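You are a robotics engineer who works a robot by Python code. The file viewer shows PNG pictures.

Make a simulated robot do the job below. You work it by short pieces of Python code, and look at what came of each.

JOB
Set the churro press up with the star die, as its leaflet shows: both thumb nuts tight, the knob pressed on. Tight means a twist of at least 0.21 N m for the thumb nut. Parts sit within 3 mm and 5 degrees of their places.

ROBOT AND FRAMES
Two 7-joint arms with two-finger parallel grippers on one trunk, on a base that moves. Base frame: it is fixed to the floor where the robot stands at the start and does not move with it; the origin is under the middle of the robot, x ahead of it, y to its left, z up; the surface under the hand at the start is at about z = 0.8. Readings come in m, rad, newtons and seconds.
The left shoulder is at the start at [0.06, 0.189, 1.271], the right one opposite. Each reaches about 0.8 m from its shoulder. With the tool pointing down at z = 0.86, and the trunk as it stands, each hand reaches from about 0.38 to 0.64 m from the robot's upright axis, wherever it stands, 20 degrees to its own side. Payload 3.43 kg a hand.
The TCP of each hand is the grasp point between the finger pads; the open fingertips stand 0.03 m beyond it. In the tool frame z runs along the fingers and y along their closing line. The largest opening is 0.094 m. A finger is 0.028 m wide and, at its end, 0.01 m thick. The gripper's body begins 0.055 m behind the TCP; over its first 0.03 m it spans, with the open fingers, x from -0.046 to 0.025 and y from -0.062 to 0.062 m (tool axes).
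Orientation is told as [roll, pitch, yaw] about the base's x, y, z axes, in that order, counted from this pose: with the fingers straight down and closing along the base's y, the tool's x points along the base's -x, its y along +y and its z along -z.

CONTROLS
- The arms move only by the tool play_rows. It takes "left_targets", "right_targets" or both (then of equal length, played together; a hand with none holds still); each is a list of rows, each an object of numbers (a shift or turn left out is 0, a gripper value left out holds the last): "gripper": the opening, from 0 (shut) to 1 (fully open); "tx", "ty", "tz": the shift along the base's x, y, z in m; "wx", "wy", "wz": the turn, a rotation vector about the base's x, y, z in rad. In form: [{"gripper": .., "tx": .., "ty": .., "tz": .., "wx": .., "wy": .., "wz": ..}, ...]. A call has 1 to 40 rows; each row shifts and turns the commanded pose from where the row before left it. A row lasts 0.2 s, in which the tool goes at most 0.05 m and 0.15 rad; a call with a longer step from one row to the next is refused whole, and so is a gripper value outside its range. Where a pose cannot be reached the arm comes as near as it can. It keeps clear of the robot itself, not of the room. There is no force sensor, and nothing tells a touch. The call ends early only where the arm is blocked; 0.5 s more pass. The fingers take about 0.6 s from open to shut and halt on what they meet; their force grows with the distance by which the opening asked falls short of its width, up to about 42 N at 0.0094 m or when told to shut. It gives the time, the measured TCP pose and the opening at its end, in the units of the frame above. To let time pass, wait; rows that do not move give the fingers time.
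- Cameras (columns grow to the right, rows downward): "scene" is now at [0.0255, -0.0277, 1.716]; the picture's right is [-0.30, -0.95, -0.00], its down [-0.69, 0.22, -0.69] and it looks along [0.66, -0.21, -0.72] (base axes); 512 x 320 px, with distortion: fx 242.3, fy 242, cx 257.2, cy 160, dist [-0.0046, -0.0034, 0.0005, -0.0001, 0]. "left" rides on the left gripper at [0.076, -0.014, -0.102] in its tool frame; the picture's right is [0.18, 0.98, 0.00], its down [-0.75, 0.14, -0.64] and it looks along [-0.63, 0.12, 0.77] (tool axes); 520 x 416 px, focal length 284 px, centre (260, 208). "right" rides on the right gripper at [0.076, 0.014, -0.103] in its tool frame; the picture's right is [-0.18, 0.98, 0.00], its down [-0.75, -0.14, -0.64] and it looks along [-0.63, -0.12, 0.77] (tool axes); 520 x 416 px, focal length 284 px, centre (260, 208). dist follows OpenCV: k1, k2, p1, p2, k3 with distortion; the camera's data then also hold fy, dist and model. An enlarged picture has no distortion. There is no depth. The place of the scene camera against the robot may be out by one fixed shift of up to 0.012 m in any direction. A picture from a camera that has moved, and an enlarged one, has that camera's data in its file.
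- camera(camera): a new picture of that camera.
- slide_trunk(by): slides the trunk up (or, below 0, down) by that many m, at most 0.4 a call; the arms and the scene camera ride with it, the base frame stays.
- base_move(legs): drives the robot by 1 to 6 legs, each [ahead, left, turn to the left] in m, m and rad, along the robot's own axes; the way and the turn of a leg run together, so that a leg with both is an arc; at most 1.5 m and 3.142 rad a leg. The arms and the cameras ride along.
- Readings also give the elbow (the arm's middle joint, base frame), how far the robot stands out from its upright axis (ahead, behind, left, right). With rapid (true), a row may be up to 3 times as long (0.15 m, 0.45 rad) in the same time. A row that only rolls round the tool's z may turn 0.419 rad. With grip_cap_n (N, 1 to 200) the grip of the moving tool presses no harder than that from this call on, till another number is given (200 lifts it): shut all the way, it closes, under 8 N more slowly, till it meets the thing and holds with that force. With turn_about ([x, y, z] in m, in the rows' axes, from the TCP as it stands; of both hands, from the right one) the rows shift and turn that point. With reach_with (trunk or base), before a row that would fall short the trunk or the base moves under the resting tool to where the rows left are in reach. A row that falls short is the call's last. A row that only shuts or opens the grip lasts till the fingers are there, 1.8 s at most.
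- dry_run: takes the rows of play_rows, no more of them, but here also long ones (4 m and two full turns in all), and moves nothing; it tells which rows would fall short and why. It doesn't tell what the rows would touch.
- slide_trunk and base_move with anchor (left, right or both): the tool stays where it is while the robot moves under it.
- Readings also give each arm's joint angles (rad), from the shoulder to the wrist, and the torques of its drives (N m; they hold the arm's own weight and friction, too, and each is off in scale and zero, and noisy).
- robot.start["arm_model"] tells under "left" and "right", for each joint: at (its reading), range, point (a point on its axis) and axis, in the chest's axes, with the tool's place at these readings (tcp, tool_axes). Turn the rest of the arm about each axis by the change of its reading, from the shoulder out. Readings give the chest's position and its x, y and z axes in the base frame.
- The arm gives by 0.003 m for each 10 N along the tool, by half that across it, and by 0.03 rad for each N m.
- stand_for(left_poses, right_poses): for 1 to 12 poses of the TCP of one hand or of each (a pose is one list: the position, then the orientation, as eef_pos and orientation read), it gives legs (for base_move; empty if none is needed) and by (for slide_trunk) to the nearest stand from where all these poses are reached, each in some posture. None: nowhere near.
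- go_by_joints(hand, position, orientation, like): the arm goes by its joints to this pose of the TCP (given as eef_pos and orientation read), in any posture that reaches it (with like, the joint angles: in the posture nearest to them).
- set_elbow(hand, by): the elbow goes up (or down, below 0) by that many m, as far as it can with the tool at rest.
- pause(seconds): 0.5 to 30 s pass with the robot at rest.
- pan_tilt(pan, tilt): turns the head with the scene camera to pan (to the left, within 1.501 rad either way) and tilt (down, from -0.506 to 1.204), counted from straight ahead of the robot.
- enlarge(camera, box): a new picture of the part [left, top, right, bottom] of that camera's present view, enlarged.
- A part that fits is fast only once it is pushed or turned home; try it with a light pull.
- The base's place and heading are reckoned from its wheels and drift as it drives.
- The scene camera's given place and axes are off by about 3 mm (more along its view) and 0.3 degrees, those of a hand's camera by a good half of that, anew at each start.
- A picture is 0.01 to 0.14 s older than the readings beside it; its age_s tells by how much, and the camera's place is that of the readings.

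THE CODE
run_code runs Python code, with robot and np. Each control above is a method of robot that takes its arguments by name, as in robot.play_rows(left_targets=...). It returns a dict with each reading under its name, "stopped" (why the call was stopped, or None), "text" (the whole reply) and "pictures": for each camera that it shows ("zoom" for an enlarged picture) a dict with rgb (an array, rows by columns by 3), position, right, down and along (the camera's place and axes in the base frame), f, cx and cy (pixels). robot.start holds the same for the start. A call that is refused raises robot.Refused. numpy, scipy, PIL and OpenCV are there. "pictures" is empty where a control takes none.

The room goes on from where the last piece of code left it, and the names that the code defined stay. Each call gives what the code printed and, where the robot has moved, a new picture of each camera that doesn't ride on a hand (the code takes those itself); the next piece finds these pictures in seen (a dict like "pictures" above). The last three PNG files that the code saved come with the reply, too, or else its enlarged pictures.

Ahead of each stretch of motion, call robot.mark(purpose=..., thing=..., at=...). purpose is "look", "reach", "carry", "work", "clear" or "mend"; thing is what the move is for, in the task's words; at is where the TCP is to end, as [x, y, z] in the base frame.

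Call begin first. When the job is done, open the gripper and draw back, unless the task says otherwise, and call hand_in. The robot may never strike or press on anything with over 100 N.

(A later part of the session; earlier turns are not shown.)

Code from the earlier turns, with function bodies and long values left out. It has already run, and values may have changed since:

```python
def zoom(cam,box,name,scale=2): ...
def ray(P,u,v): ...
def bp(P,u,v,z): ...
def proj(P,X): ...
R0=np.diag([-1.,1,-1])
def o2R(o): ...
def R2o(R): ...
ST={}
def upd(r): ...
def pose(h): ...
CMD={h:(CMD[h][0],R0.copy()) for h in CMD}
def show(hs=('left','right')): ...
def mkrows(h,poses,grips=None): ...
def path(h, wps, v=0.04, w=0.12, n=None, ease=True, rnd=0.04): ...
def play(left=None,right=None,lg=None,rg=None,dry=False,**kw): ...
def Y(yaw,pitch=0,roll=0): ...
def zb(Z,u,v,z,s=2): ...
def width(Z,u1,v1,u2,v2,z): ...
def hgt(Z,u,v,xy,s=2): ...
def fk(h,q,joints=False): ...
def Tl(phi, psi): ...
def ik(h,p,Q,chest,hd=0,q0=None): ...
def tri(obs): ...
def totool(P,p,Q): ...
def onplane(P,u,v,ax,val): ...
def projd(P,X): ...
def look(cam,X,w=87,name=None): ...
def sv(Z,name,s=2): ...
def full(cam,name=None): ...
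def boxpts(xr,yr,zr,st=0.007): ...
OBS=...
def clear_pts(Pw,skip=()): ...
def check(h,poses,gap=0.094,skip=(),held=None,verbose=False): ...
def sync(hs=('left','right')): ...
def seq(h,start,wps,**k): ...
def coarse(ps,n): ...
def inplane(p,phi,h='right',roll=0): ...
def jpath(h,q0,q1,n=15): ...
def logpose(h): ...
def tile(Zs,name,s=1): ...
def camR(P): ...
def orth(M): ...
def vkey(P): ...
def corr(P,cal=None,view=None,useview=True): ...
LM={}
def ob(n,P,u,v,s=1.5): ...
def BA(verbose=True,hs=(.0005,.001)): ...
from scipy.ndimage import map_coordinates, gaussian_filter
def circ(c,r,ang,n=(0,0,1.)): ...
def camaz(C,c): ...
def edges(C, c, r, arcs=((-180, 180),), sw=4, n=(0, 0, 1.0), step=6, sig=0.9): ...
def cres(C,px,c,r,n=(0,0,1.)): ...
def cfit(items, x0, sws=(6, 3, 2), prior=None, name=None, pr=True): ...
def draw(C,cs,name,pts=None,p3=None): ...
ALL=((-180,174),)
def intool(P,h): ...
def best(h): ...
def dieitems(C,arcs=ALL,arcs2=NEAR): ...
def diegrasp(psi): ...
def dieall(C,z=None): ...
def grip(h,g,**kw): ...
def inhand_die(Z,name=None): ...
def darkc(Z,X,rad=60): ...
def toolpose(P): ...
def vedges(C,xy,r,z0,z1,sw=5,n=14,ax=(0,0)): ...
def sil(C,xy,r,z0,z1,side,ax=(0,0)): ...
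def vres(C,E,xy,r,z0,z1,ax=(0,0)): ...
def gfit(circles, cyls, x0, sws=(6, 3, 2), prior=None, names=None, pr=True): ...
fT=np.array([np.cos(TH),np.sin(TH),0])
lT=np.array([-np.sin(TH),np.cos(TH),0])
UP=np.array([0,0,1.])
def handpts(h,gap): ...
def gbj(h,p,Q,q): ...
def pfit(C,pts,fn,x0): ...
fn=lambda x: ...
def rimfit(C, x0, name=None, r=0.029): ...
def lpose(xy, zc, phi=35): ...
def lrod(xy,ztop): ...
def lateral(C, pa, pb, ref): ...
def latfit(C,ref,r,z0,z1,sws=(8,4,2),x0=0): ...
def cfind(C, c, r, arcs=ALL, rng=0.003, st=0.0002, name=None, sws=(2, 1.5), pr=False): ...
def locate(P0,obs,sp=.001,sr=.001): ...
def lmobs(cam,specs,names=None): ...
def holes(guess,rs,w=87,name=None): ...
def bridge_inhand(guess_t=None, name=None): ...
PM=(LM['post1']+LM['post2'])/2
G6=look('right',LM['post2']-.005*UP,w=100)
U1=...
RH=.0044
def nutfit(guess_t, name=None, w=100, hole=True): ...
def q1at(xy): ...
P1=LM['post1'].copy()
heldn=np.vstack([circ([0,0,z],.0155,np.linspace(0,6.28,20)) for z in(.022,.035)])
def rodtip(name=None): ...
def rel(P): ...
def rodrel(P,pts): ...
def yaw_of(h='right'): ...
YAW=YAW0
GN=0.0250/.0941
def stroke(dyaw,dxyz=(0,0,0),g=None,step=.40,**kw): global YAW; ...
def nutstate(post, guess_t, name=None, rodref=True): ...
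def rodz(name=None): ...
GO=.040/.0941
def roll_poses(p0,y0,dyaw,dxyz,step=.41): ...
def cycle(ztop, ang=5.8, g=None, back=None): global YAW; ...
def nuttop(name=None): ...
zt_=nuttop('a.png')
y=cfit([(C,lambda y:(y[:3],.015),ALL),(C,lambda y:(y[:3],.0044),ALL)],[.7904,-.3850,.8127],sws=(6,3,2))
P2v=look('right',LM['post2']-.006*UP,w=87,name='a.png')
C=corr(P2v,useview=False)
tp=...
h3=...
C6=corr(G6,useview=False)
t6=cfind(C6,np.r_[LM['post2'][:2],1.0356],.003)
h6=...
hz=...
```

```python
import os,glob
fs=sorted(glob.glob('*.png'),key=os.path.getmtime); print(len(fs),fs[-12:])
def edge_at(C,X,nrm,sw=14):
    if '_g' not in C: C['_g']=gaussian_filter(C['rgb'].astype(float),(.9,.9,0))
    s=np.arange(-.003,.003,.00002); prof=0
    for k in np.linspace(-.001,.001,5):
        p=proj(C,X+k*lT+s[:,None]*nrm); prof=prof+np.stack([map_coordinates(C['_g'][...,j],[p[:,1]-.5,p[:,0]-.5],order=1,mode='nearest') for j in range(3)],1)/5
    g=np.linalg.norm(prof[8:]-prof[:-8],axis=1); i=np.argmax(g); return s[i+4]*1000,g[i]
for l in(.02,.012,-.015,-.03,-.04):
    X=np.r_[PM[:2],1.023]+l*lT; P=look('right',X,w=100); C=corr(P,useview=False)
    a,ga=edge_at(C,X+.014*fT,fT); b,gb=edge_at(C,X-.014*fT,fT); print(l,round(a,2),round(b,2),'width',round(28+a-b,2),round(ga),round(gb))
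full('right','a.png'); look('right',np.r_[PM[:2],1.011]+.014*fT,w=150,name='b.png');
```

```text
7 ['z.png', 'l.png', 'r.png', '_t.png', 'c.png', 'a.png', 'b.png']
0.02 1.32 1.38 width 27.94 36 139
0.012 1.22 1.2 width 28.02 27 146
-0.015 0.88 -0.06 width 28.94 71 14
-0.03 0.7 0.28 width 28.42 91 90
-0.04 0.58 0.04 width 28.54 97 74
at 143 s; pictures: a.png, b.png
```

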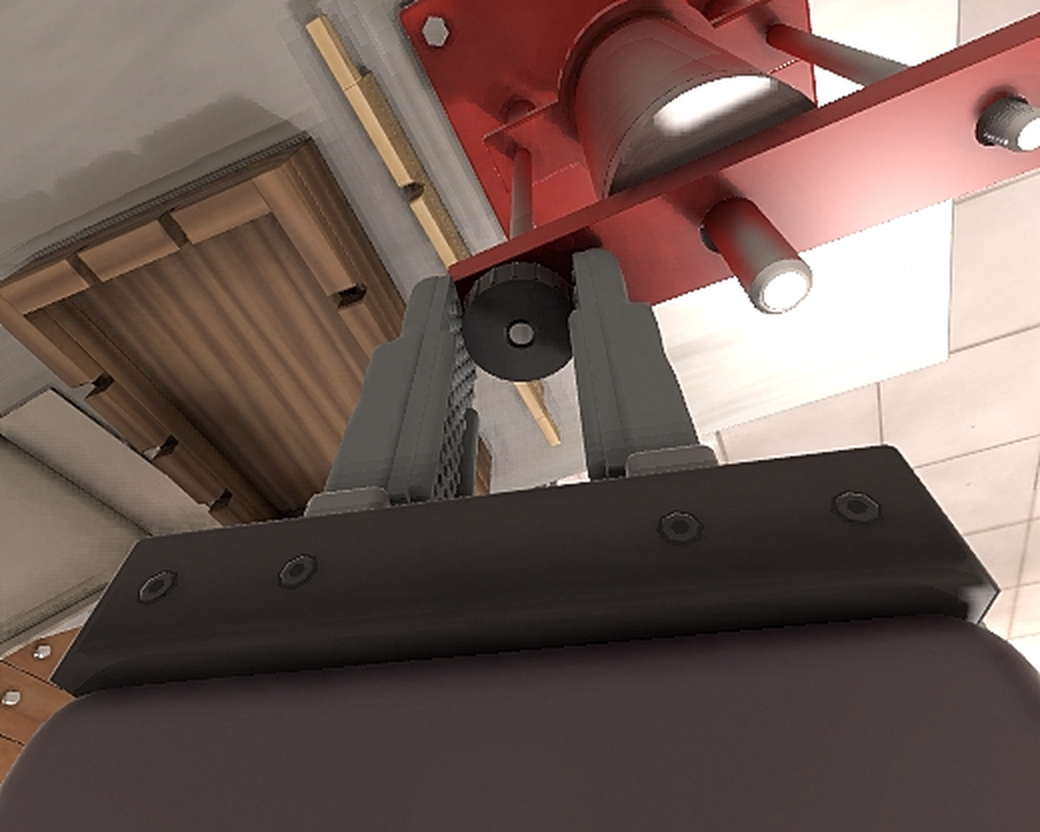

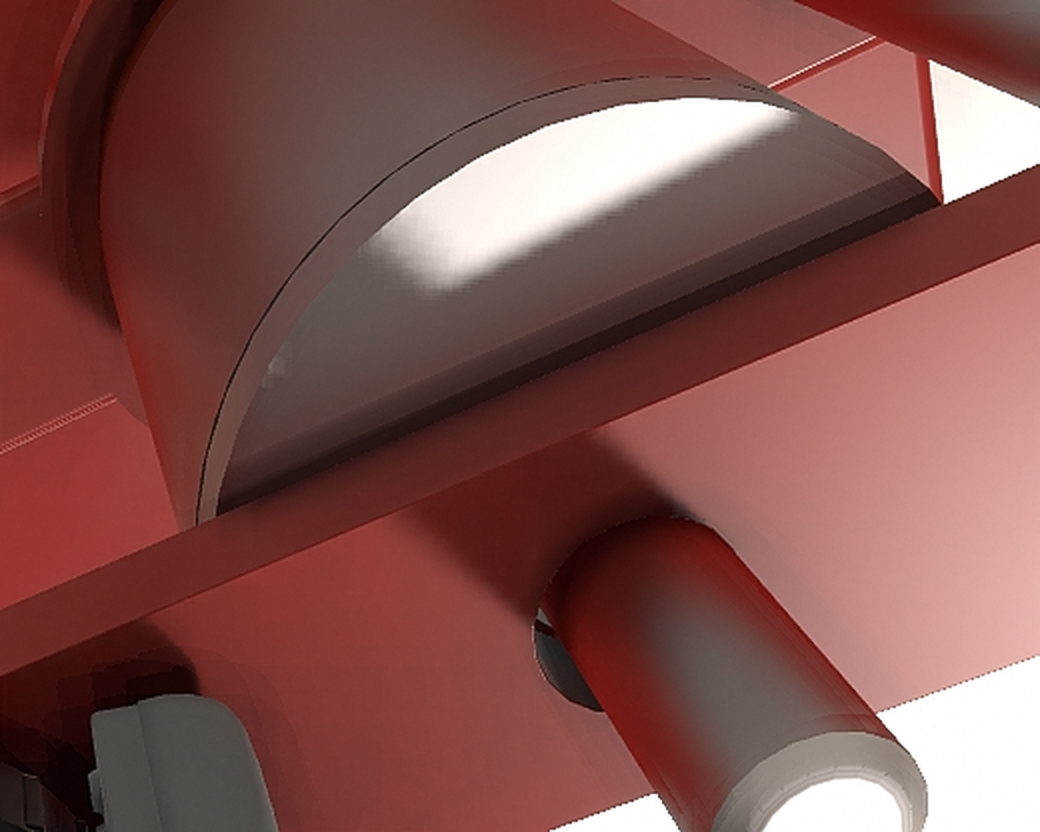

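```python
robot.mark(purpose='mend',thing='first thumb nut',at=[float(v) for v in CMD['right'][0]+.0005*UP])
ps=roll_poses(CMD['right'][0],YAW,2.7,(0,0,.00054)); play(right=ps); YAW+=2.7; show(['right'])
full('right','a.png'); H22=look('scene',P1,45,'b.png'); n,_=nutfit(np.array([0,0,.0205]),'c.png')
```

```text
right [ 0.6002 -0.4726  1.0573] [ 0.     0.005 -0.82 ] gap 0.029 q [0.613, 0.279, 0.632, 1.82, 0.002, 0.414, 0.204] tq [-0.46, -10.15, -8.54, -3.61, 0.04, 0.09, 0.0]
t 144.9 base [0.2711, -0.0945, 0.0] trunk [-0.848, 0.142] stopped None
fit [-0.0005  0.0001 -0.0203] n [41, 52] med [0.17, 0.08]
at 145 s; pictures: scene, a.png, b.png, c.png
```

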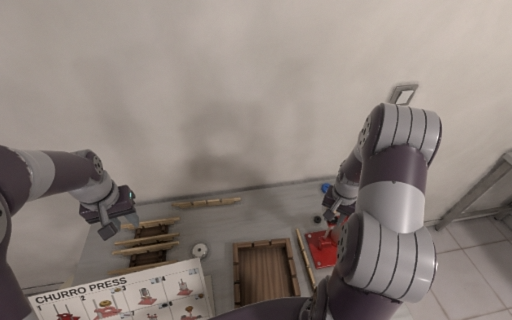

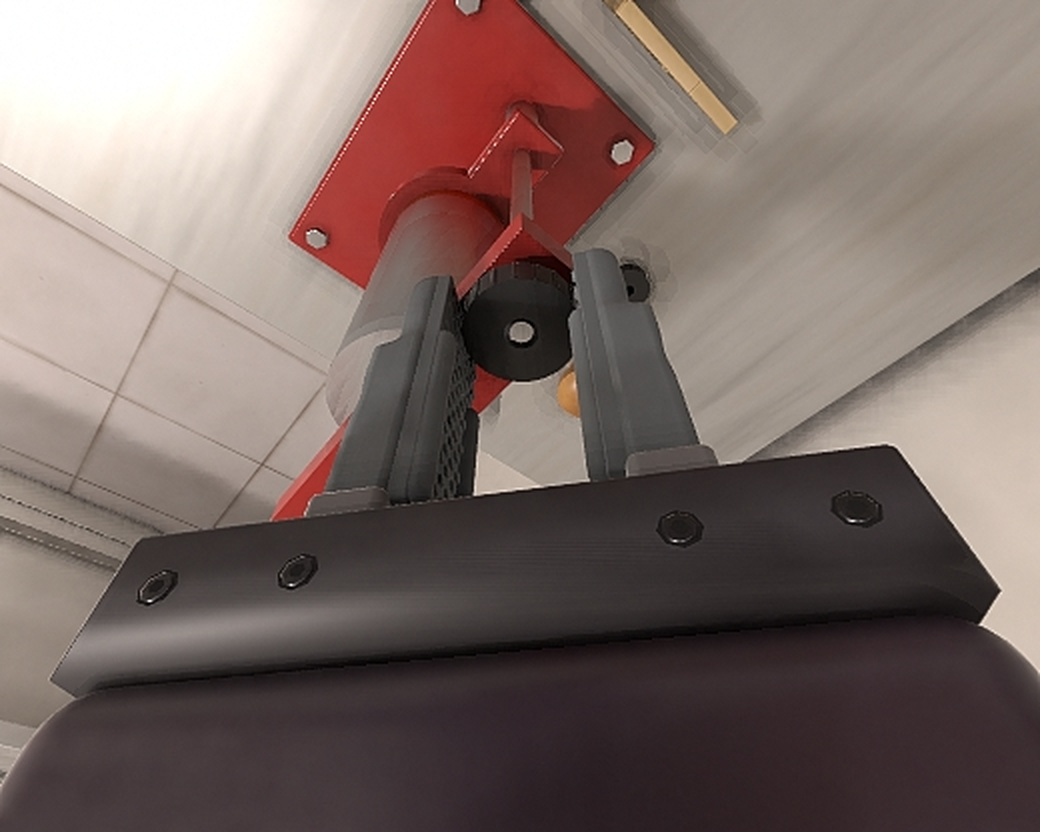

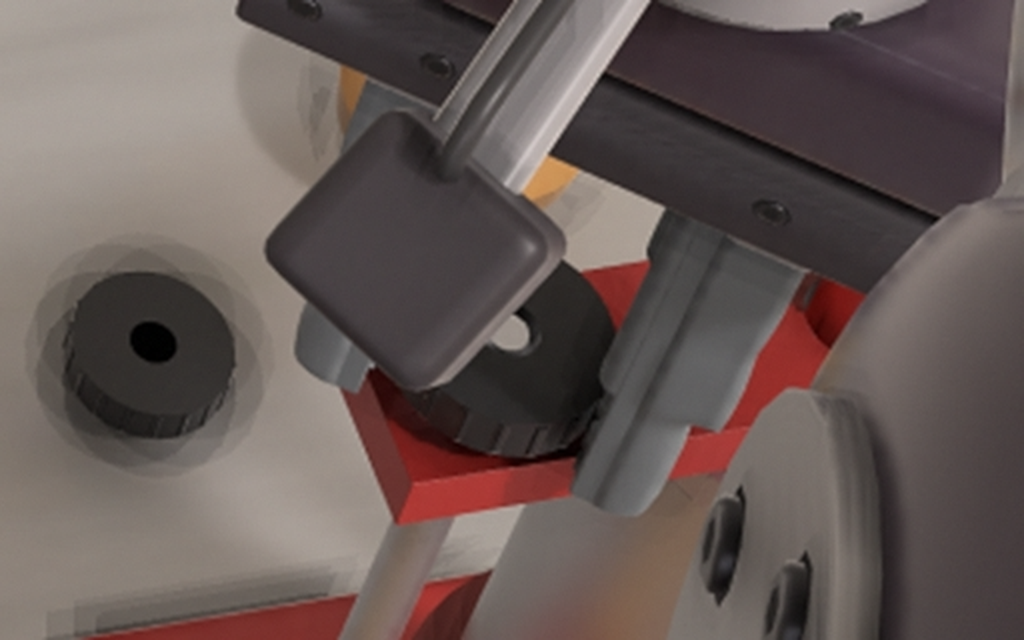

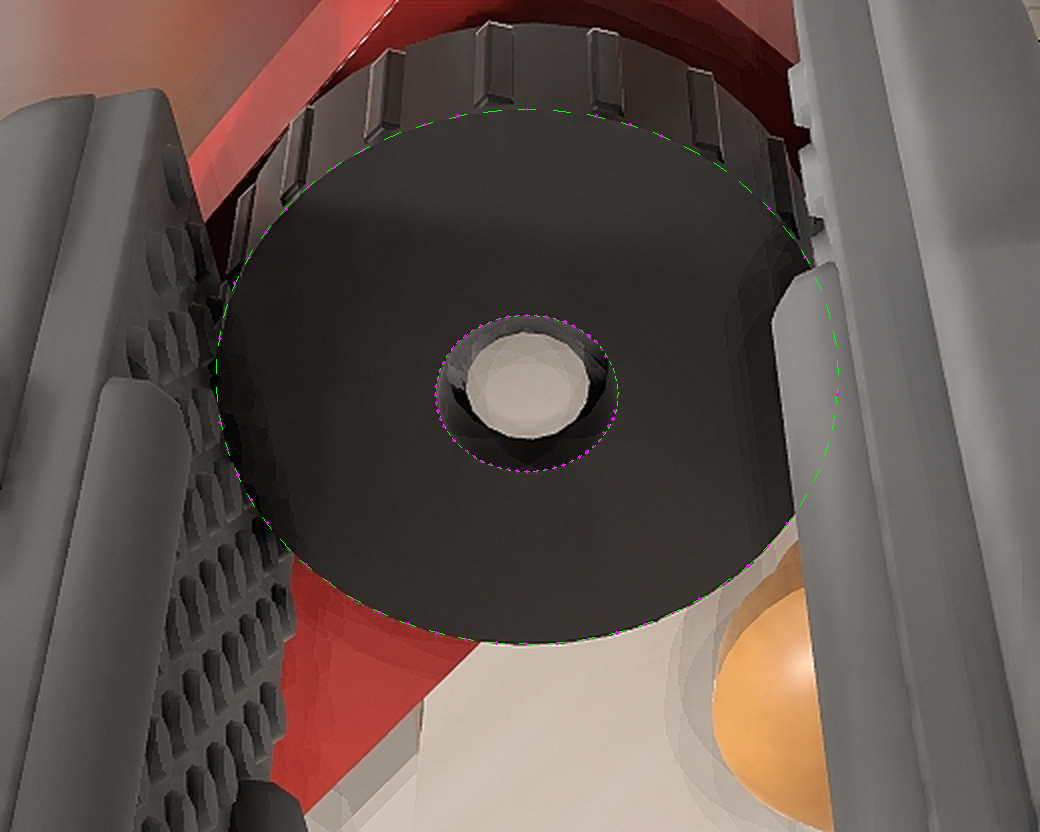

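```python
OBS['nutA']=(P1[0],P1[1],.0155,1.037)
N2p=np.r_[LM['nut2'][:2],.8127]; Qn=Y(1.3); pre=np.r_[N2p[:2],.885]
p0=CMD['right'][0]
ps=path('right',[(p0+.025*UP+[.002,0,0],Y(YAW+.15)),(p0+.035*UP+[.04,.003,0],Y(-.2)),([.70,-.495,1.04],Y(.55)),([.714,-.52,.96],Y(1.05)),(pre,Qn)],v=.042,w=.14)
print(len(ps)); check('right',ps,gap=.045,skip=('nutA','nut2')); check('right',[(np.r_[N2p[:2],.835],Qn)],gap=.045,skip=('nut2','table')); r=play(right=ps+[(np.r_[N2p[:2],.835],Qn)],dry=True)
if 'every row' in r['text']:
    robot.mark(purpose='reach',thing='second thumb nut',at=[float(N2p[0]),float(N2p[1]),.835])
    play(right=[(p0,Y(YAW))]+ps,rg=[.47]+[None]*len(ps)); show(['right'])
    nt,Pn=nutfit(np.array([0,0,.072]),'a.png'); pt,Qt=toolpose(Pn); print(nt,Qt@nt)
```

```text
18
{'finger': (0.013, 'bridge', 0), 'carr': (0.043, 'rod', 0), 'body': (0.026, 'barrel', 15), 'wrist': (0.043, 'barrel', 16), 'cam': (0.043, 'rod', 12), 'fore': (0.067, 'rod', 17)} q end [ 0.56  1.09  0.48  1.11  0.    0.47 -1.86]
{'finger': (0.029, 'knob', 0), 'carr': (0.039, 'knob', 0), 'body': (0.027, 'barrel', 0), 'wrist': (0.044, 'barrel', 0), 'cam': (0.058, 'barrel', 0), 'fore': (0.044, 'nutA', 0)} q end [ 0.56  1.28  0.39  1.03  0.    0.44 -1.86]
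every row is in reach
!! right err [-0.0009 -0.0006 -0.0036] None
right [ 0.714  -0.5236  0.8814] [ 0.002 -0.003  1.305] gap 0.0437 q [0.559, 1.086, 0.485, 1.1, 0.005, 0.473, -1.868] tq [0.15, -16.69, -8.99, -3.8, -0.04, 0.0, 0.01]
t 149.3 base [0.2712, -0.0945, 0.0] trunk [-0.848, 0.142] stopped None
fit [-0.     -0.001  -0.0702] n [50, 56] med [0.17, 0.13]
[ 3.68680135e-05 -9.99920508e-04  7.01654971e-02] [ 0.00084844 -0.00015466 -0.07016733]
at 149 s; pictures: scene, a.png
```

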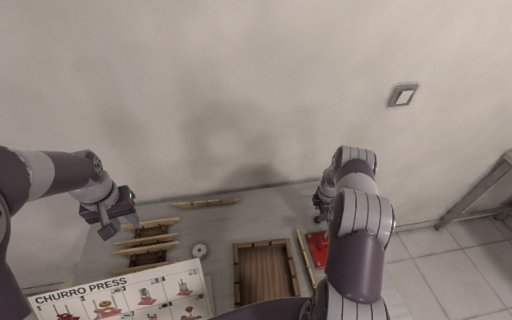

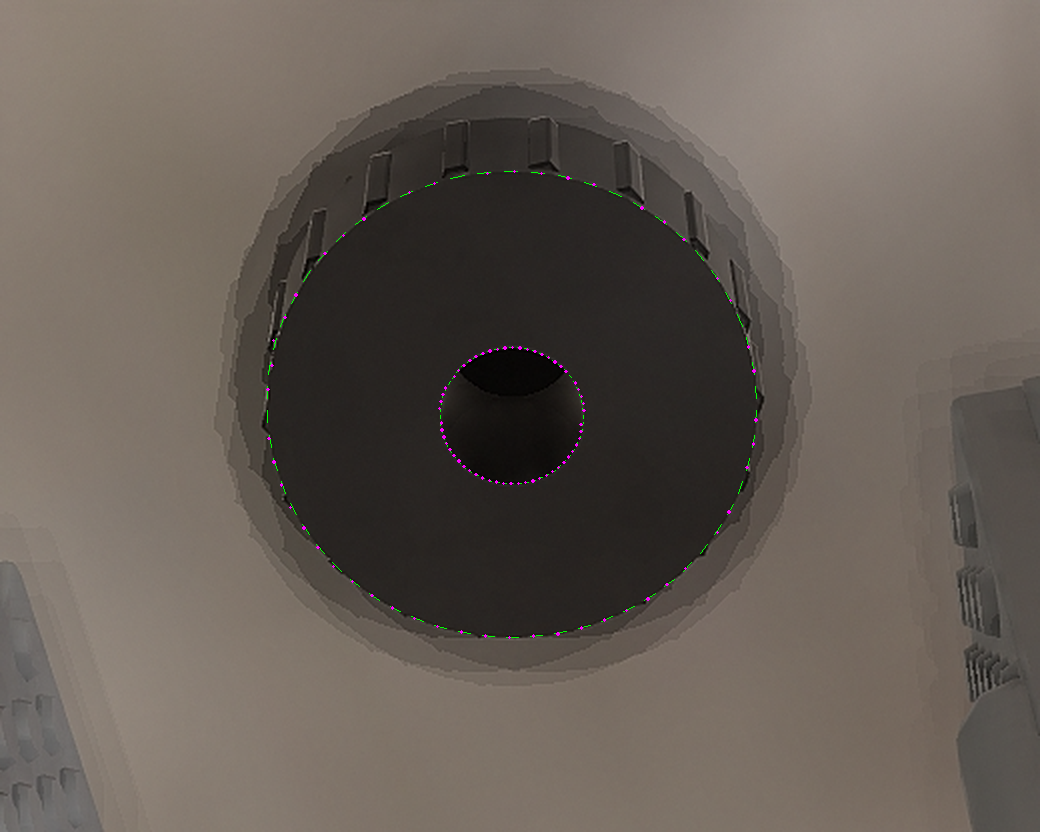

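```python
p0=CMD['right'][0]; gn=p0+Qt@(nt-[.0007,0,.0218])
play(right=path('right',[(gn+.02*UP,Qn),(gn,Qn)],v=.025)); show(['right'])
nt,_=nutfit(np.array([0,0,.0218])); print(nt)
KN=look('right',[.733,-.598,.825],w=200,name='a.png')
```

```text
right [ 0.7146 -0.5228  0.834 ] [ 0.002 -0.002  1.3  ] gap 0.0437 q [0.553, 1.253, 0.456, 0.977, 0.005, 0.456, -1.861] tq [0.25, -17.02, -8.82, -3.41, -0.1, -0.01, -0.07]
t 150.5 base [0.2711, -0.0945, 0.0] trunk [-0.848, 0.142] stopped None
fit [-0.0016  0.     -0.0214] n [53, 60] med [0.18, 0.09]
[1.63880678e-03 4.64839548e-06 2.14173315e-02]
at 151 s; pictures: scene, a.png
```

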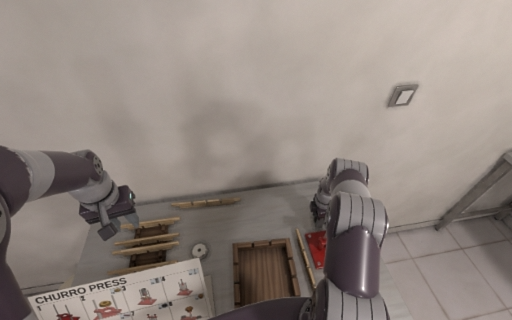

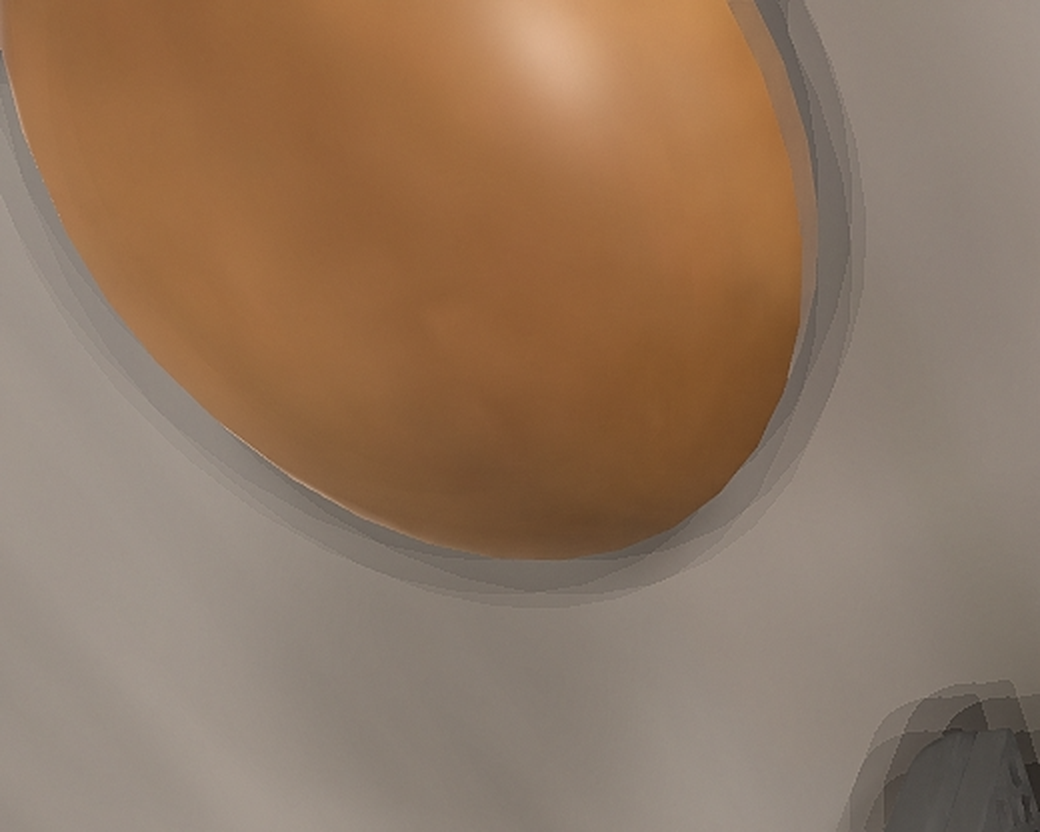

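```python
CMD['right']=(CMD['right'][0]-.002*UP,Qn)
p1=CMD['right'][0]+Qn@np.array([.001,0,0])
play(right=[(p1,Qn)]*2,rg=[.4,None]); grip('right',0.0)
nt,_=nutfit(np.array([0.0007,0,.0215])); print(nt)
del OBS['nut2']
P2=LM['post2'].copy(); YAW0=2.90-q1at(P2); Qs=Y(YAW0); print(YAW0)
tn=np.r_[P2[:2],P2[2]+.013+.004]-Qs@nt+[.001,-.001,0]
p0=CMD['right'][0]
ps=path('right',[(p0+.07*UP,Qn),([.705,-.545,1.03],Y(1.6)),([.65,-.575,1.095],Y(1.88)),(tn+.016*UP,Qs),(tn,Qs)],v=.04)
print(len(ps)); check('right',ps[1:],gap=.03,held=heldn)
r=play(right=ps+[(tn-.005*UP,Y(YAW0-k*.41)) for k in range(15)],dry=True)
if 'every row' in r['text']:
    robot.mark(purpose='carry',thing='second thumb nut',at=[float(tn[0]),float(tn[1]),float(tn[2]-.01)])
    play(right=ps); show(['right']); logpose('right')
    U2=full('right','a.png'); H23=look('scene',P2+.005*UP,45,'b.png'); U3=look('right',P2+.005*UP,w=130,name='c.png')
```

```text
gap 0.0278 None
fit [-0.0006  0.     -0.0221] n [46, 60] med [0.24, 0.11]
[6.33012813e-04 3.20131311e-05 2.20978020e-02]
2.028743077943488
12
{'finger': (0.013, 'post2', 10), 'carr': (0.051, 'barrel', 3), 'body': (0.027, 'barrel', 0), 'wrist': (0.044, 'barrel', 1), 'cam': (0.059, 'barrel', 0), 'held': (0.011, 'post2', 10), 'fore': (0.063, 'rod', 0)} q end [ 0.87  0.42  0.52  1.61  0.    0.59 -2.9 ]
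every row is in reach
right [ 0.5855 -0.5831  1.0755] [ 5.000e-03 -2.000e-03  2.027e+00] gap 0.0278 q [0.86, 0.412, 0.532, 1.599, -0.009, 0.599, -2.882] tq [0.32, -12.96, -9.28, -4.32, -0.05, -0.01, -0.05]
t 155.0 base [0.2712, -0.0945, 0.0] trunk [-0.848, 0.142] stopped None
cam in tool [ 0.0761  0.0143 -0.1028] [-0.6302 -0.1195  0.7671] [-0.185   0.9827  0.0011] | read-cmd [1.3 1.  1. ] [-0.4  5.4 -1.7] | fk-read [-1.   0.4  1.8]
at 155 s; pictures: scene, a.png, b.png, c.png
```

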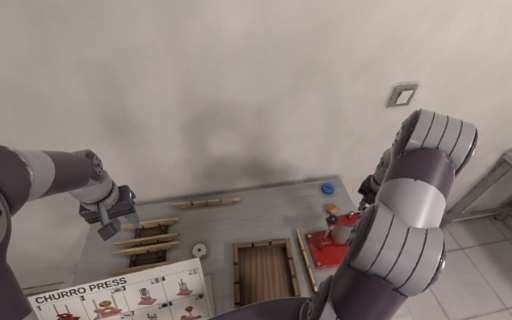

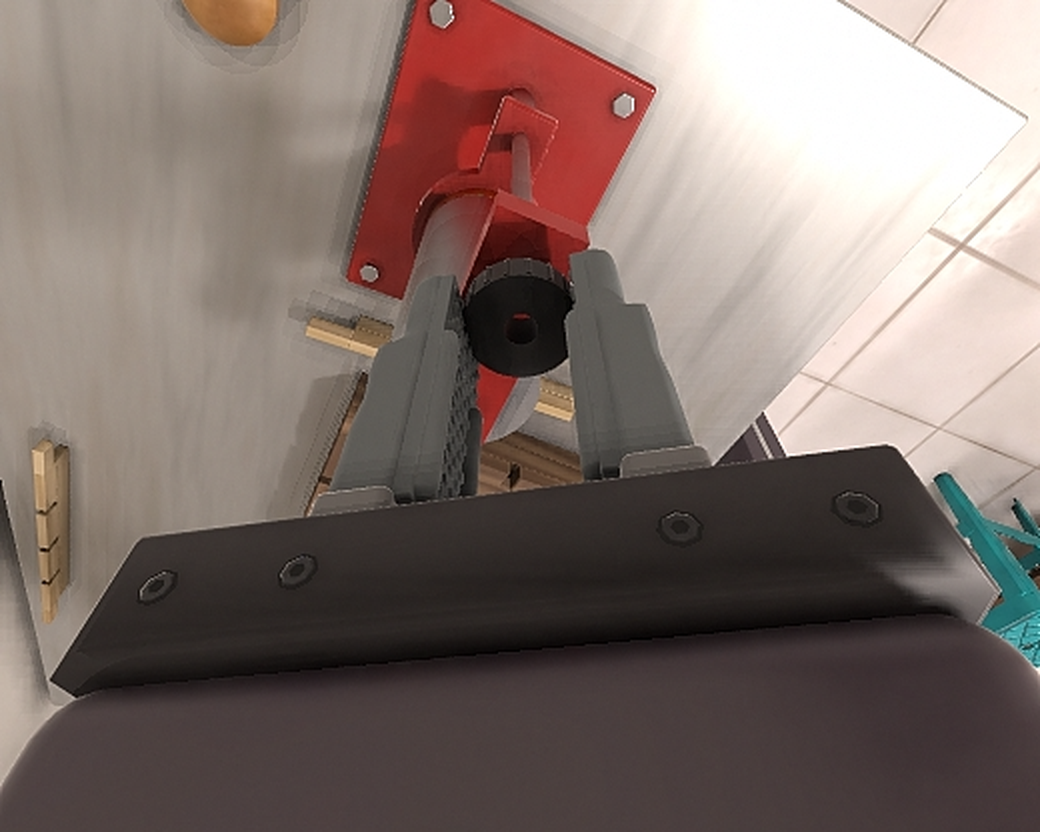

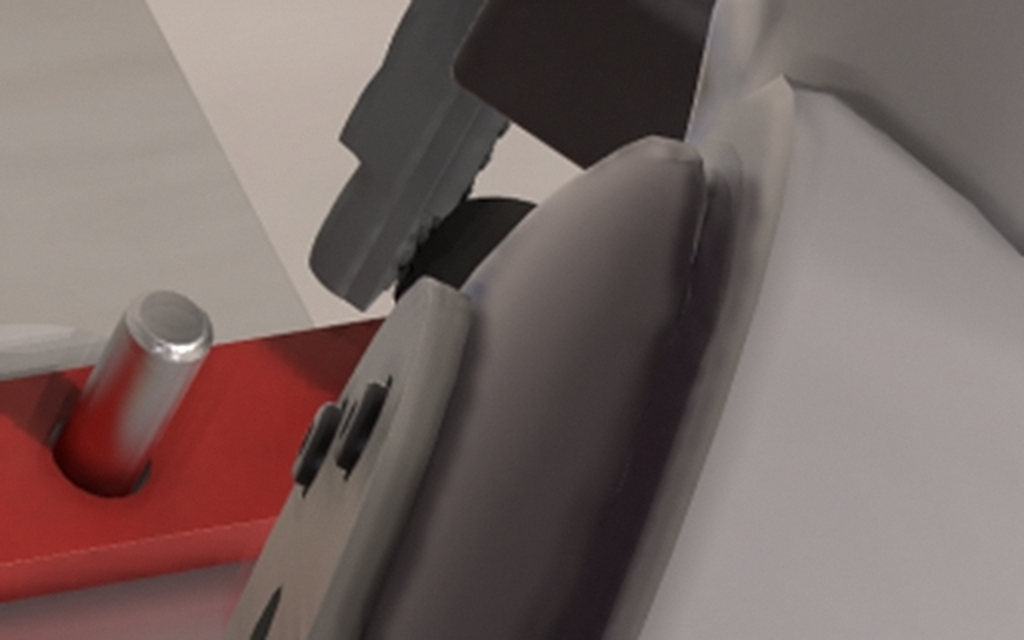

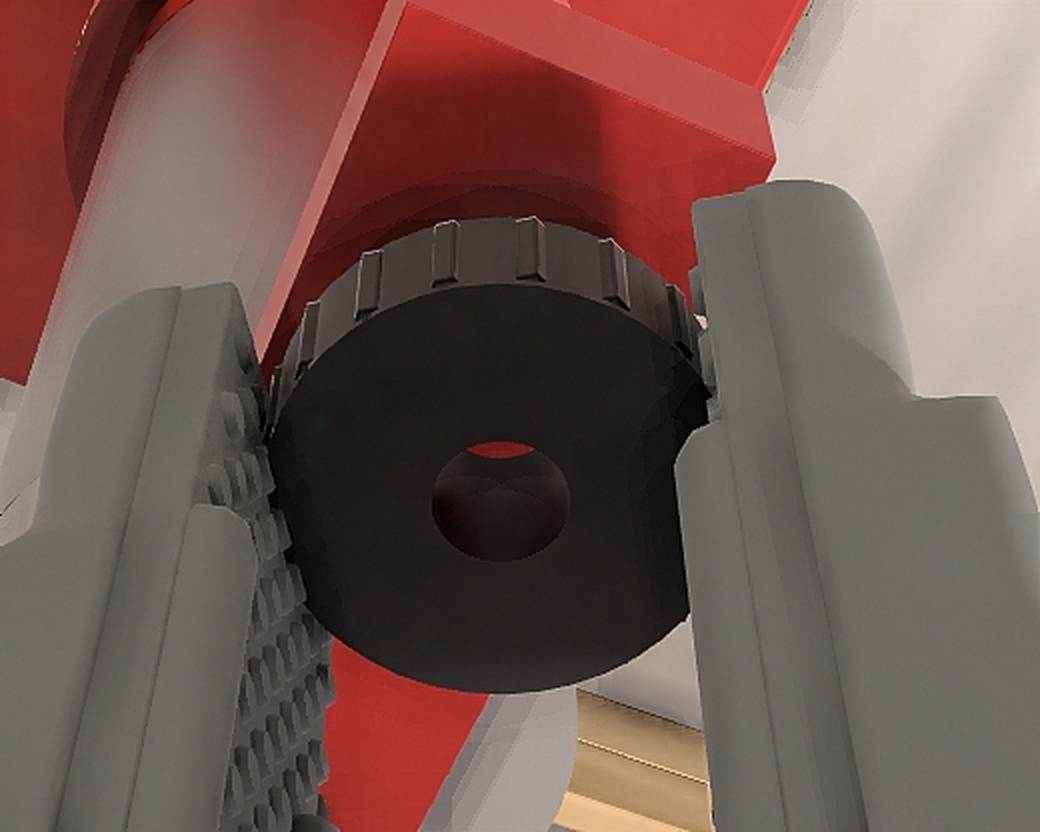

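```python
Pf=look('right',LM['foot2']); C,Q=rel(Pf); g=LM['foot2']-CMD['right'][0]
x=cfind(C,g,.004,((-80,80),),rng=.004,name='a.png'); print('foot - nut',(x-Q@nt)*1000)
Pe=look('right',np.r_[P2[:2],1.023]-.015*lT,w=87,name='b.png')
```

```text
foot - nut [ 1.65377754e-01 -1.05922162e+00 -1.68151967e+02]
at 155 s; pictures: a.png, b.png
```

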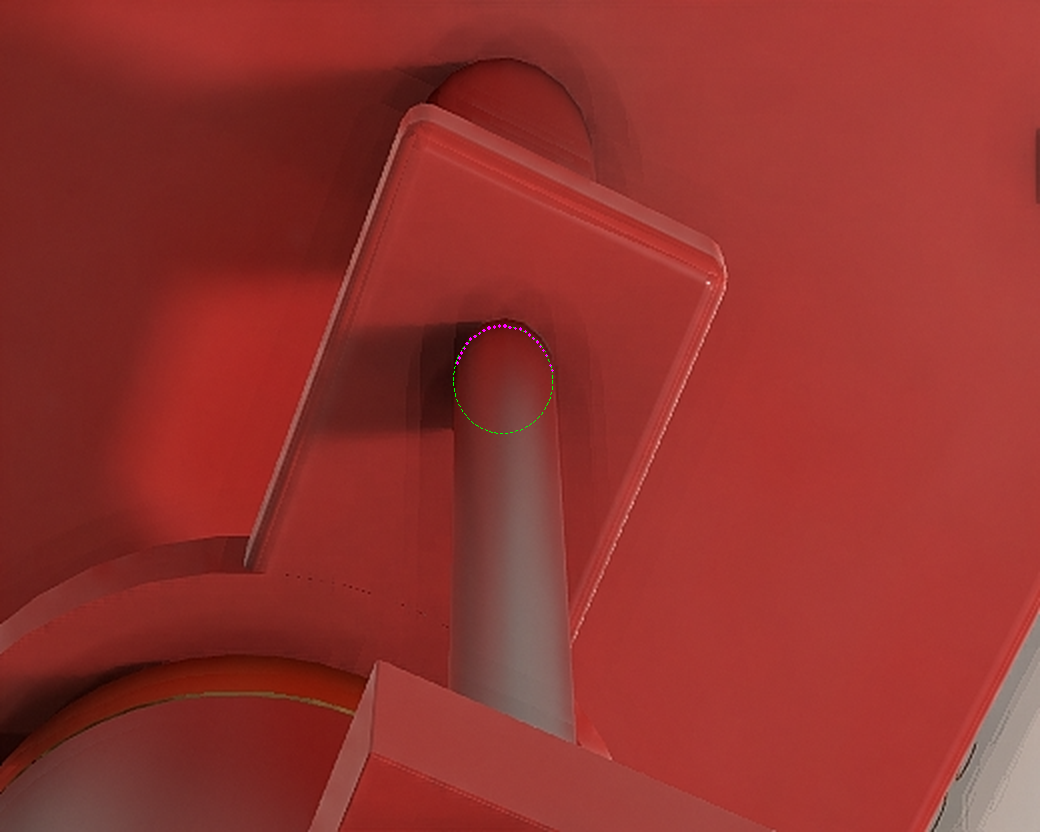

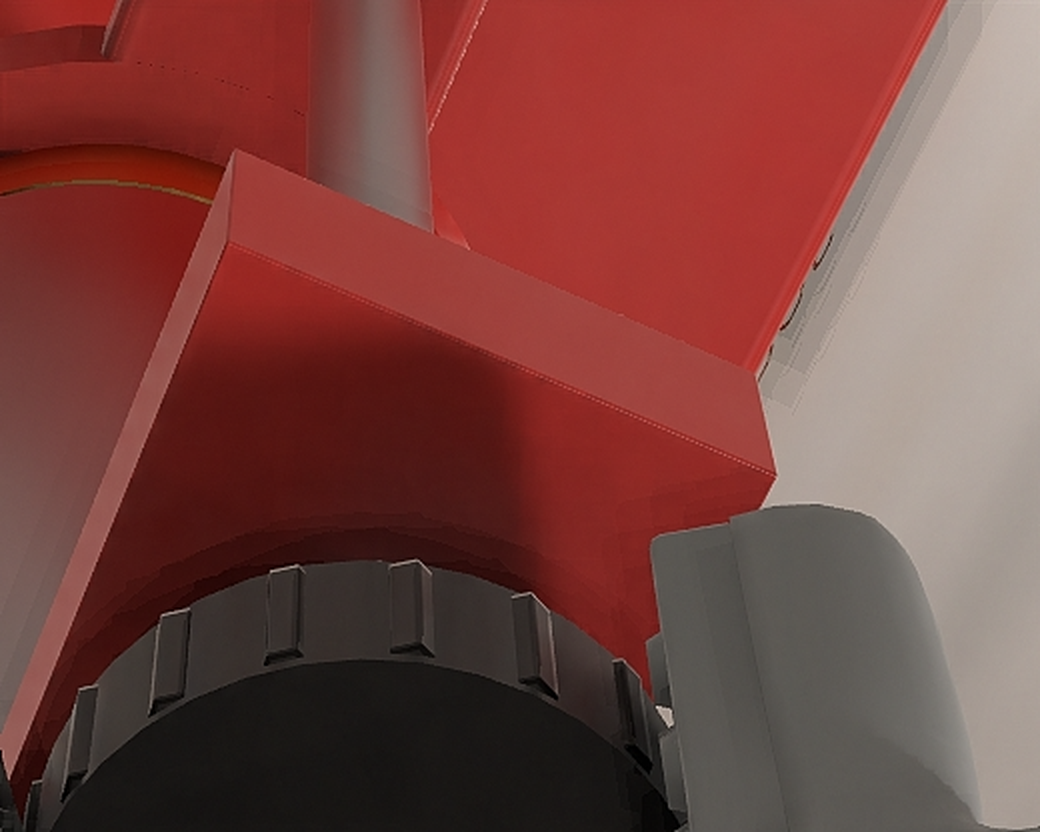

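```python
def bridge_end(P,a,b,sgn):
    C,Q=rel(P); A=zb(C,*a,-.05); B=zb(C,*b,-.05); o=C['position']; s=.028/np.linalg.norm(A-B); A=o+s*(A-o); B=o+s*(B-o)
    return (A+B)/2+sgn*.015*lT,Q
hb,Q=bridge_end(Pe,(229,243),(776,474),1); print('hole - nut top',(hb-Q@nt)*1000)
xf=pfit(C,[(455,360),(472,331),(503,319),(536,332),(553,368)],lambda y:([y[0],y[1],x[2]],.004),x[:2]); print('foot - nut',(xf-(Q@nt)[:2])*1000)
```

```text
hole - nut top [ -0.3632699   -1.68496757 -30.00944431]
foot - nut [ 0.34147062 -1.63144996]
at 155 s; pictures: none, as the robot has not moved
```

```python
p0=CMD['right'][0]; d=np.array([.0002,-.0014,0])
play(right=[(p0+d*f-z*UP,Qs) for f,z in((.7,.0005),(1,.0015),(1,.003),(1,.0055),(1,.0075))]); show(['right'])
nt2,_=nutfit(nt,'a.png'); Pe2=look('right',np.r_[P2[:2],1.023]-.015*lT,w=87,name='b.png')
```

```text
right [ 0.5848 -0.5836  1.0687] [ 5.000e-03 -2.000e-03  2.027e+00] gap 0.0278 q [0.866, 0.429, 0.538, 1.59, -0.007, 0.586, -2.887] tq [0.71, -12.18, -9.24, -4.46, -0.15, 0.05, -0.03]
t 156.4 base [0.2711, -0.0945, 0.0] trunk [-0.848, 0.142] stopped None
fit [-0.0008  0.     -0.022 ] n [48, 59] med [0.22, 0.14]
at 156 s; pictures: scene, a.png, b.png
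```

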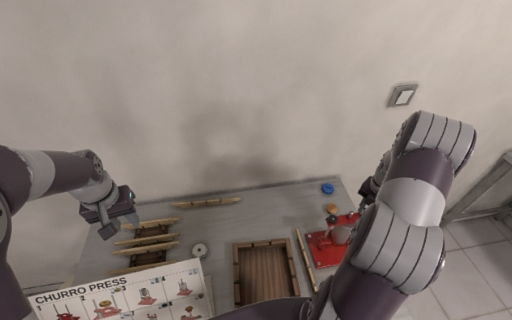

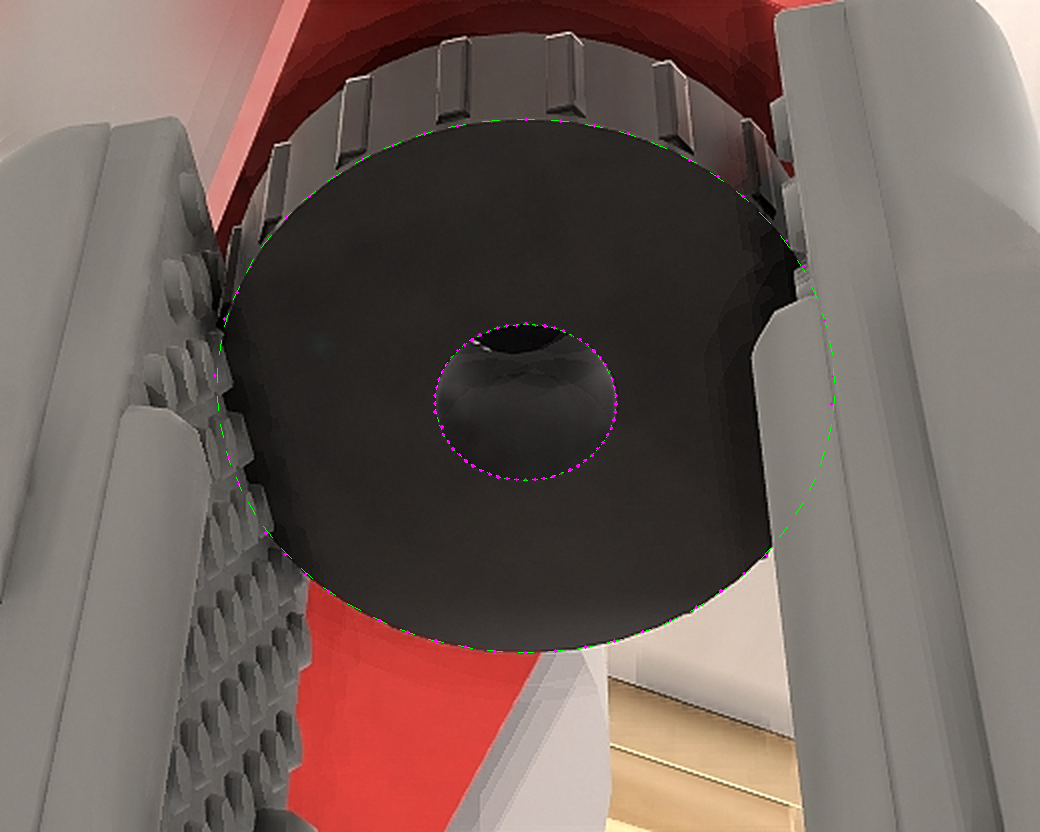

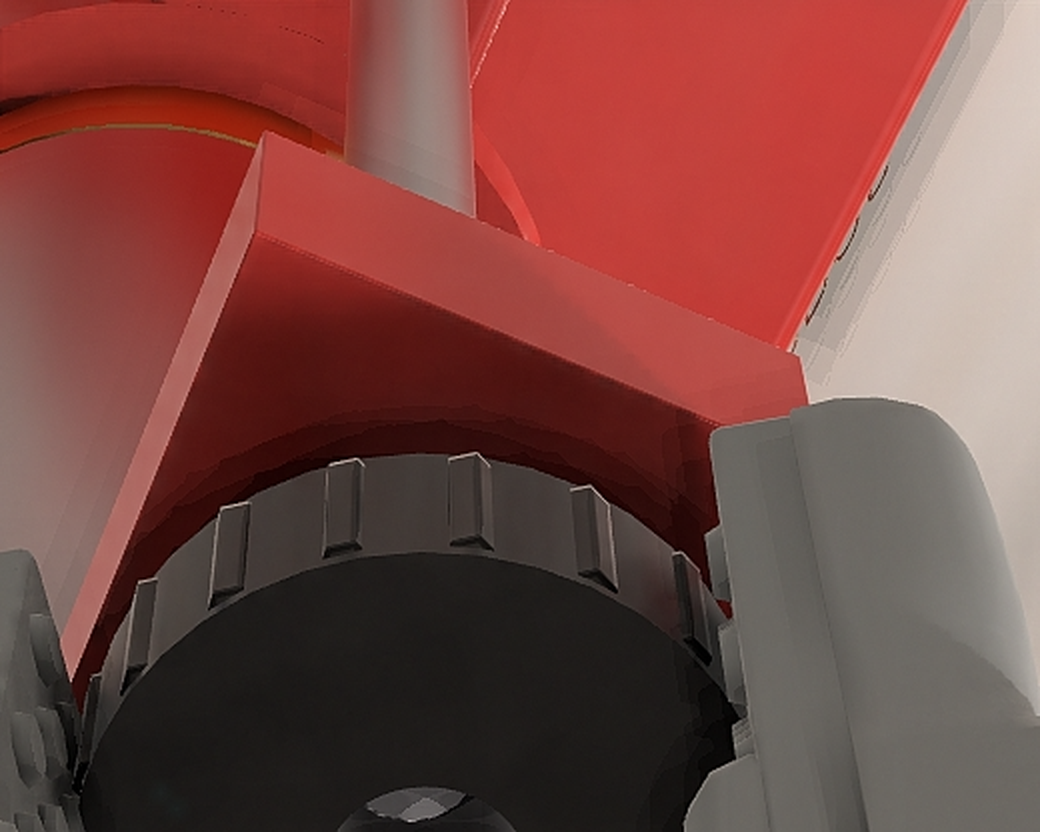

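```python
YAW=YAW0
robot.mark(purpose='work',thing='second thumb nut',at=[float(v) for v in CMD['right'][0]-.009*UP])
ps=roll_poses(CMD['right'][0],YAW,-5.8,(0,0,-.003)); play(right=ps,rg=[GN]+[None]*(len(ps)-1)); YAW-=5.8; show(['right'])
def depth(name=None,lo=-.002,hi=.0105):
    # depth of the post's tip under the nut's top, from the far rim of the tip's flat
    n,P=nutfit(np.array([0.0005,0,.0215])); T=intool(P,'right'); W=dict(T)
    for k in('position','right','down','along'): W[k]=R0@T[k]
    g=gaussian_filter(W['rgb'].astype(float),(.9,.9,0)).mean(2); c=R0@n; a=np.radians(np.arange(140,221,5))+camaz(W,c); ds=np.arange(lo,hi,.00002); sc=[]
    for d in ds:
        pi=proj(W,circ(c-d*UP,.0029,a)); po=proj(W,circ(c-d*UP,.0031,a))
        sc.append(np.mean(np.abs(map_coordinates(g,[pi[:,1]-.5,pi[:,0]-.5],order=1)-map_coordinates(g,[po[:,1]-.5,po[:,0]-.5],order=1))))
    d=ds[int(np.argmax(sc))]
    if name: draw(W,[(c,RH),(c-d*UP,.003)],name)
    print('tip depth mm',round(d*1000,2),'nut in tool',(n*1000).round(1)); return d,n
d,n=depth('a.png',lo=.004,hi=.0095)
```

```text
right [ 0.5853 -0.5858  1.0641] [ 2.000e-03 -7.000e-03  2.513e+00] gap 0.0278 q [0.866, 0.438, 0.543, 1.585, -0.003, 0.581, 2.906] tq [-0.2, -13.28, -9.88, -5.2, -0.22, -0.55, -0.01]
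t 160.0 base [0.2711, -0.0945, 0.0] trunk [-0.848, 0.142] stopped None
fit [-0.0015  0.     -0.022 ] n [49, 57] med [0.19, 0.15]
tip depth mm 6.44 nut in tool [ 1.5  0.  22. ]
at 160 s; pictures: scene, a.png
```

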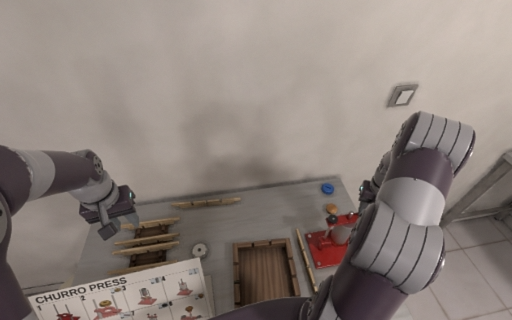

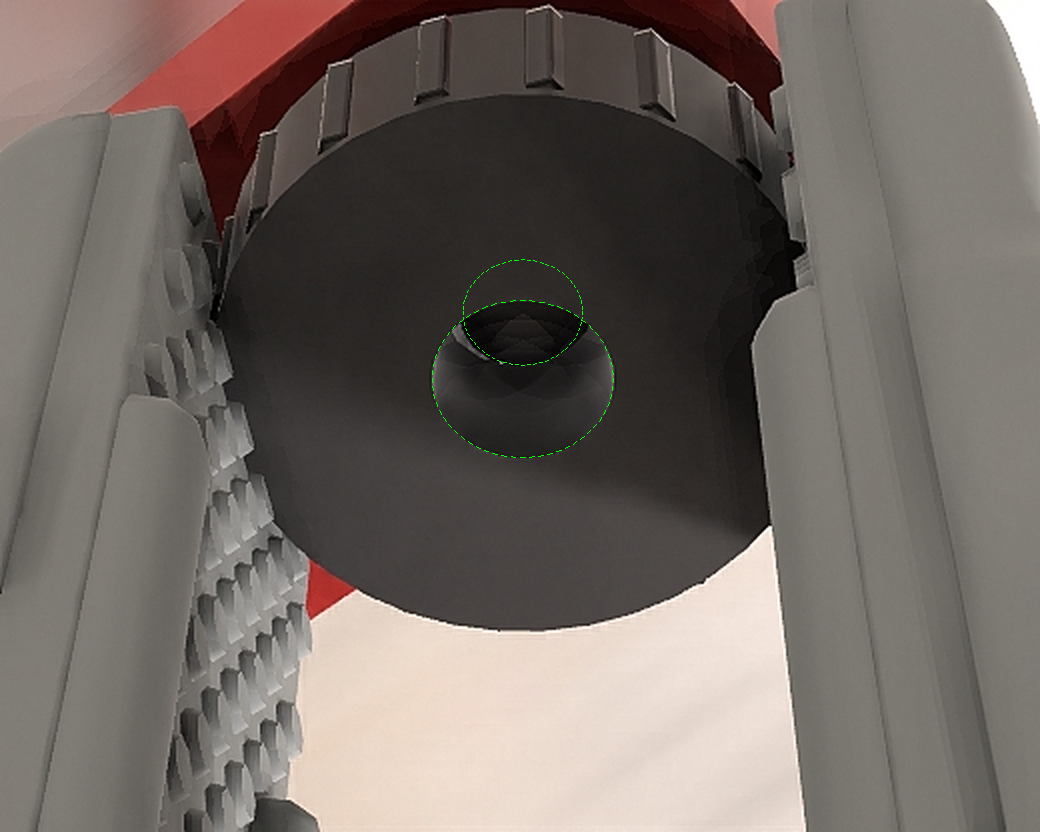

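```python
def cycle(ztop,ang=5.8,g=None,back=None,dxy=(0,0),**kw):
    global YAW
    p0=CMD['right'][0]; back=YAW0-YAW if back is None else back; z1=ztop+.0215
    a=roll_poses(p0,YAW,back,(dxy[0],dxy[1],z1-p0[2])); p1=a[-1][0]; y1=YAW+back
    b=roll_poses(p1,y1,-ang,(0,0,-ang/(2*np.pi)*.00125))
    ps=[(p0,Y(YAW))]+a+[a[-1]]+b; rg=[GO]+[None]*len(a)+[GN if g is None else g]+[None]*len(b)
    play(right=ps,rg=rg,**kw); YAW=y1-ang
    print('t',ST['time_s'],'gap',ST['right_finger_gap'],'q7',ST['right_joint angles'][6],'tq',ST['right_joint torques'],ST['stopped'])
dxy=(.0006,-.0005)
for k in range(4):
    cycle(1.0356+d,dxy=dxy); dxy=(0,0); dn,n=depth('a.png',lo=d-.0025,hi=d+.0005)
    if abs(ST['right_joint torques'][6])>.12 or abs(d-dn-.00115)>.0005: print('stop'); d=dn; break
    d=dn
```

```text
t 168.0 gap 0.029 q7 2.896 tq [0.82, -12.6, -8.88, -3.73, -0.42, 0.0, 0.0] None
fit [-0.0002  0.     -0.0229] n [47, 51] med [0.15, 0.13]
tip depth mm 4.88 nut in tool [ 0.2  0.  22.9]
t 176.4 gap 0.0281 q7 2.901 tq [0.87, -12.14, -9.16, -3.94, -0.4, 0.27, -0.02] None
fit [-0.0002  0.     -0.0227] n [47, 52] med [0.15, 0.08]
tip depth mm 3.74 nut in tool [ 0.2  0.  22.7]
!! right err [-0.0007  0.0028  0.0022] None
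t 184.4 gap 0.0277 q7 2.908 tq [-0.15, -13.61, -10.4, -6.04, -0.15, -0.89, 0.02] None
fit [-0.0017 -0.     -0.0225] n [51, 55] med [0.22, 0.2]
tip depth mm 2.68 nut in tool [ 1.7 -0.  22.5]
t 192.5 gap 0.0289 q7 2.899 tq [0.97, -12.46, -8.99, -4.15, -0.45, 0.04, 0.09] None
fit [-0.0003  0.     -0.0217] n [46, 56] med [0.15, 0.15]
tip depth mm 1.48 nut in tool [ 0.3  0.  21.7]
at 192 s; pictures: scene, a.png
```

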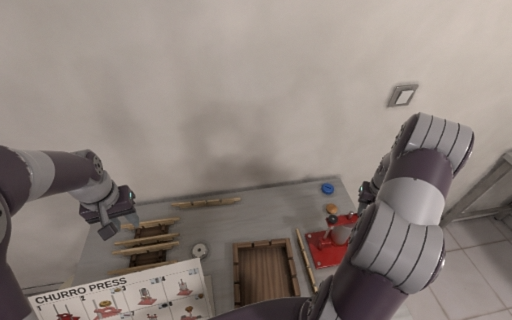

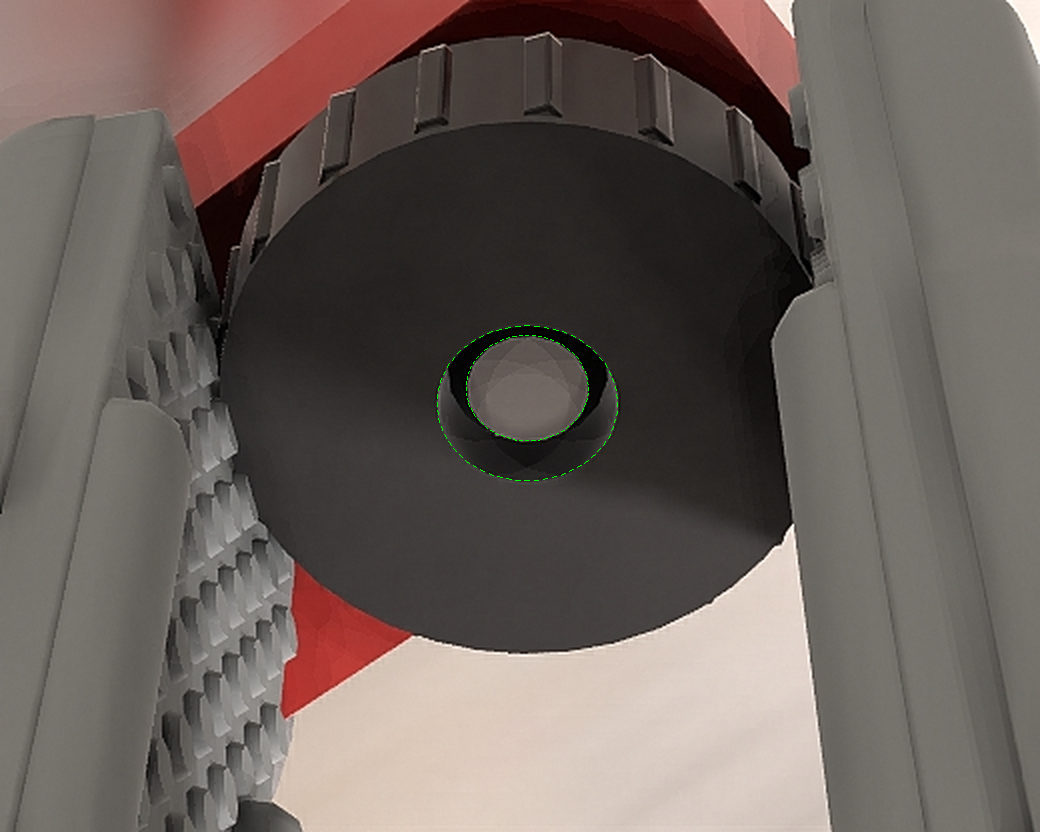

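```python
P=full('right','r_now.png'); S=full('scene','s_now.png')
print(depth('d_now.png'))
```

```text
fit [-0.0003  0.     -0.0217] n [47, 56] med [0.16, 0.16]
tip depth mm 1.48 nut in tool [ 0.3  0.  21.7]
(np.float64(0.001480000000000009), array([2.63522963e-04, 3.37013583e-05, 2.17132181e-02]))
at 192 s; pictures: r_now.png, s_now.png, d_now.png
```

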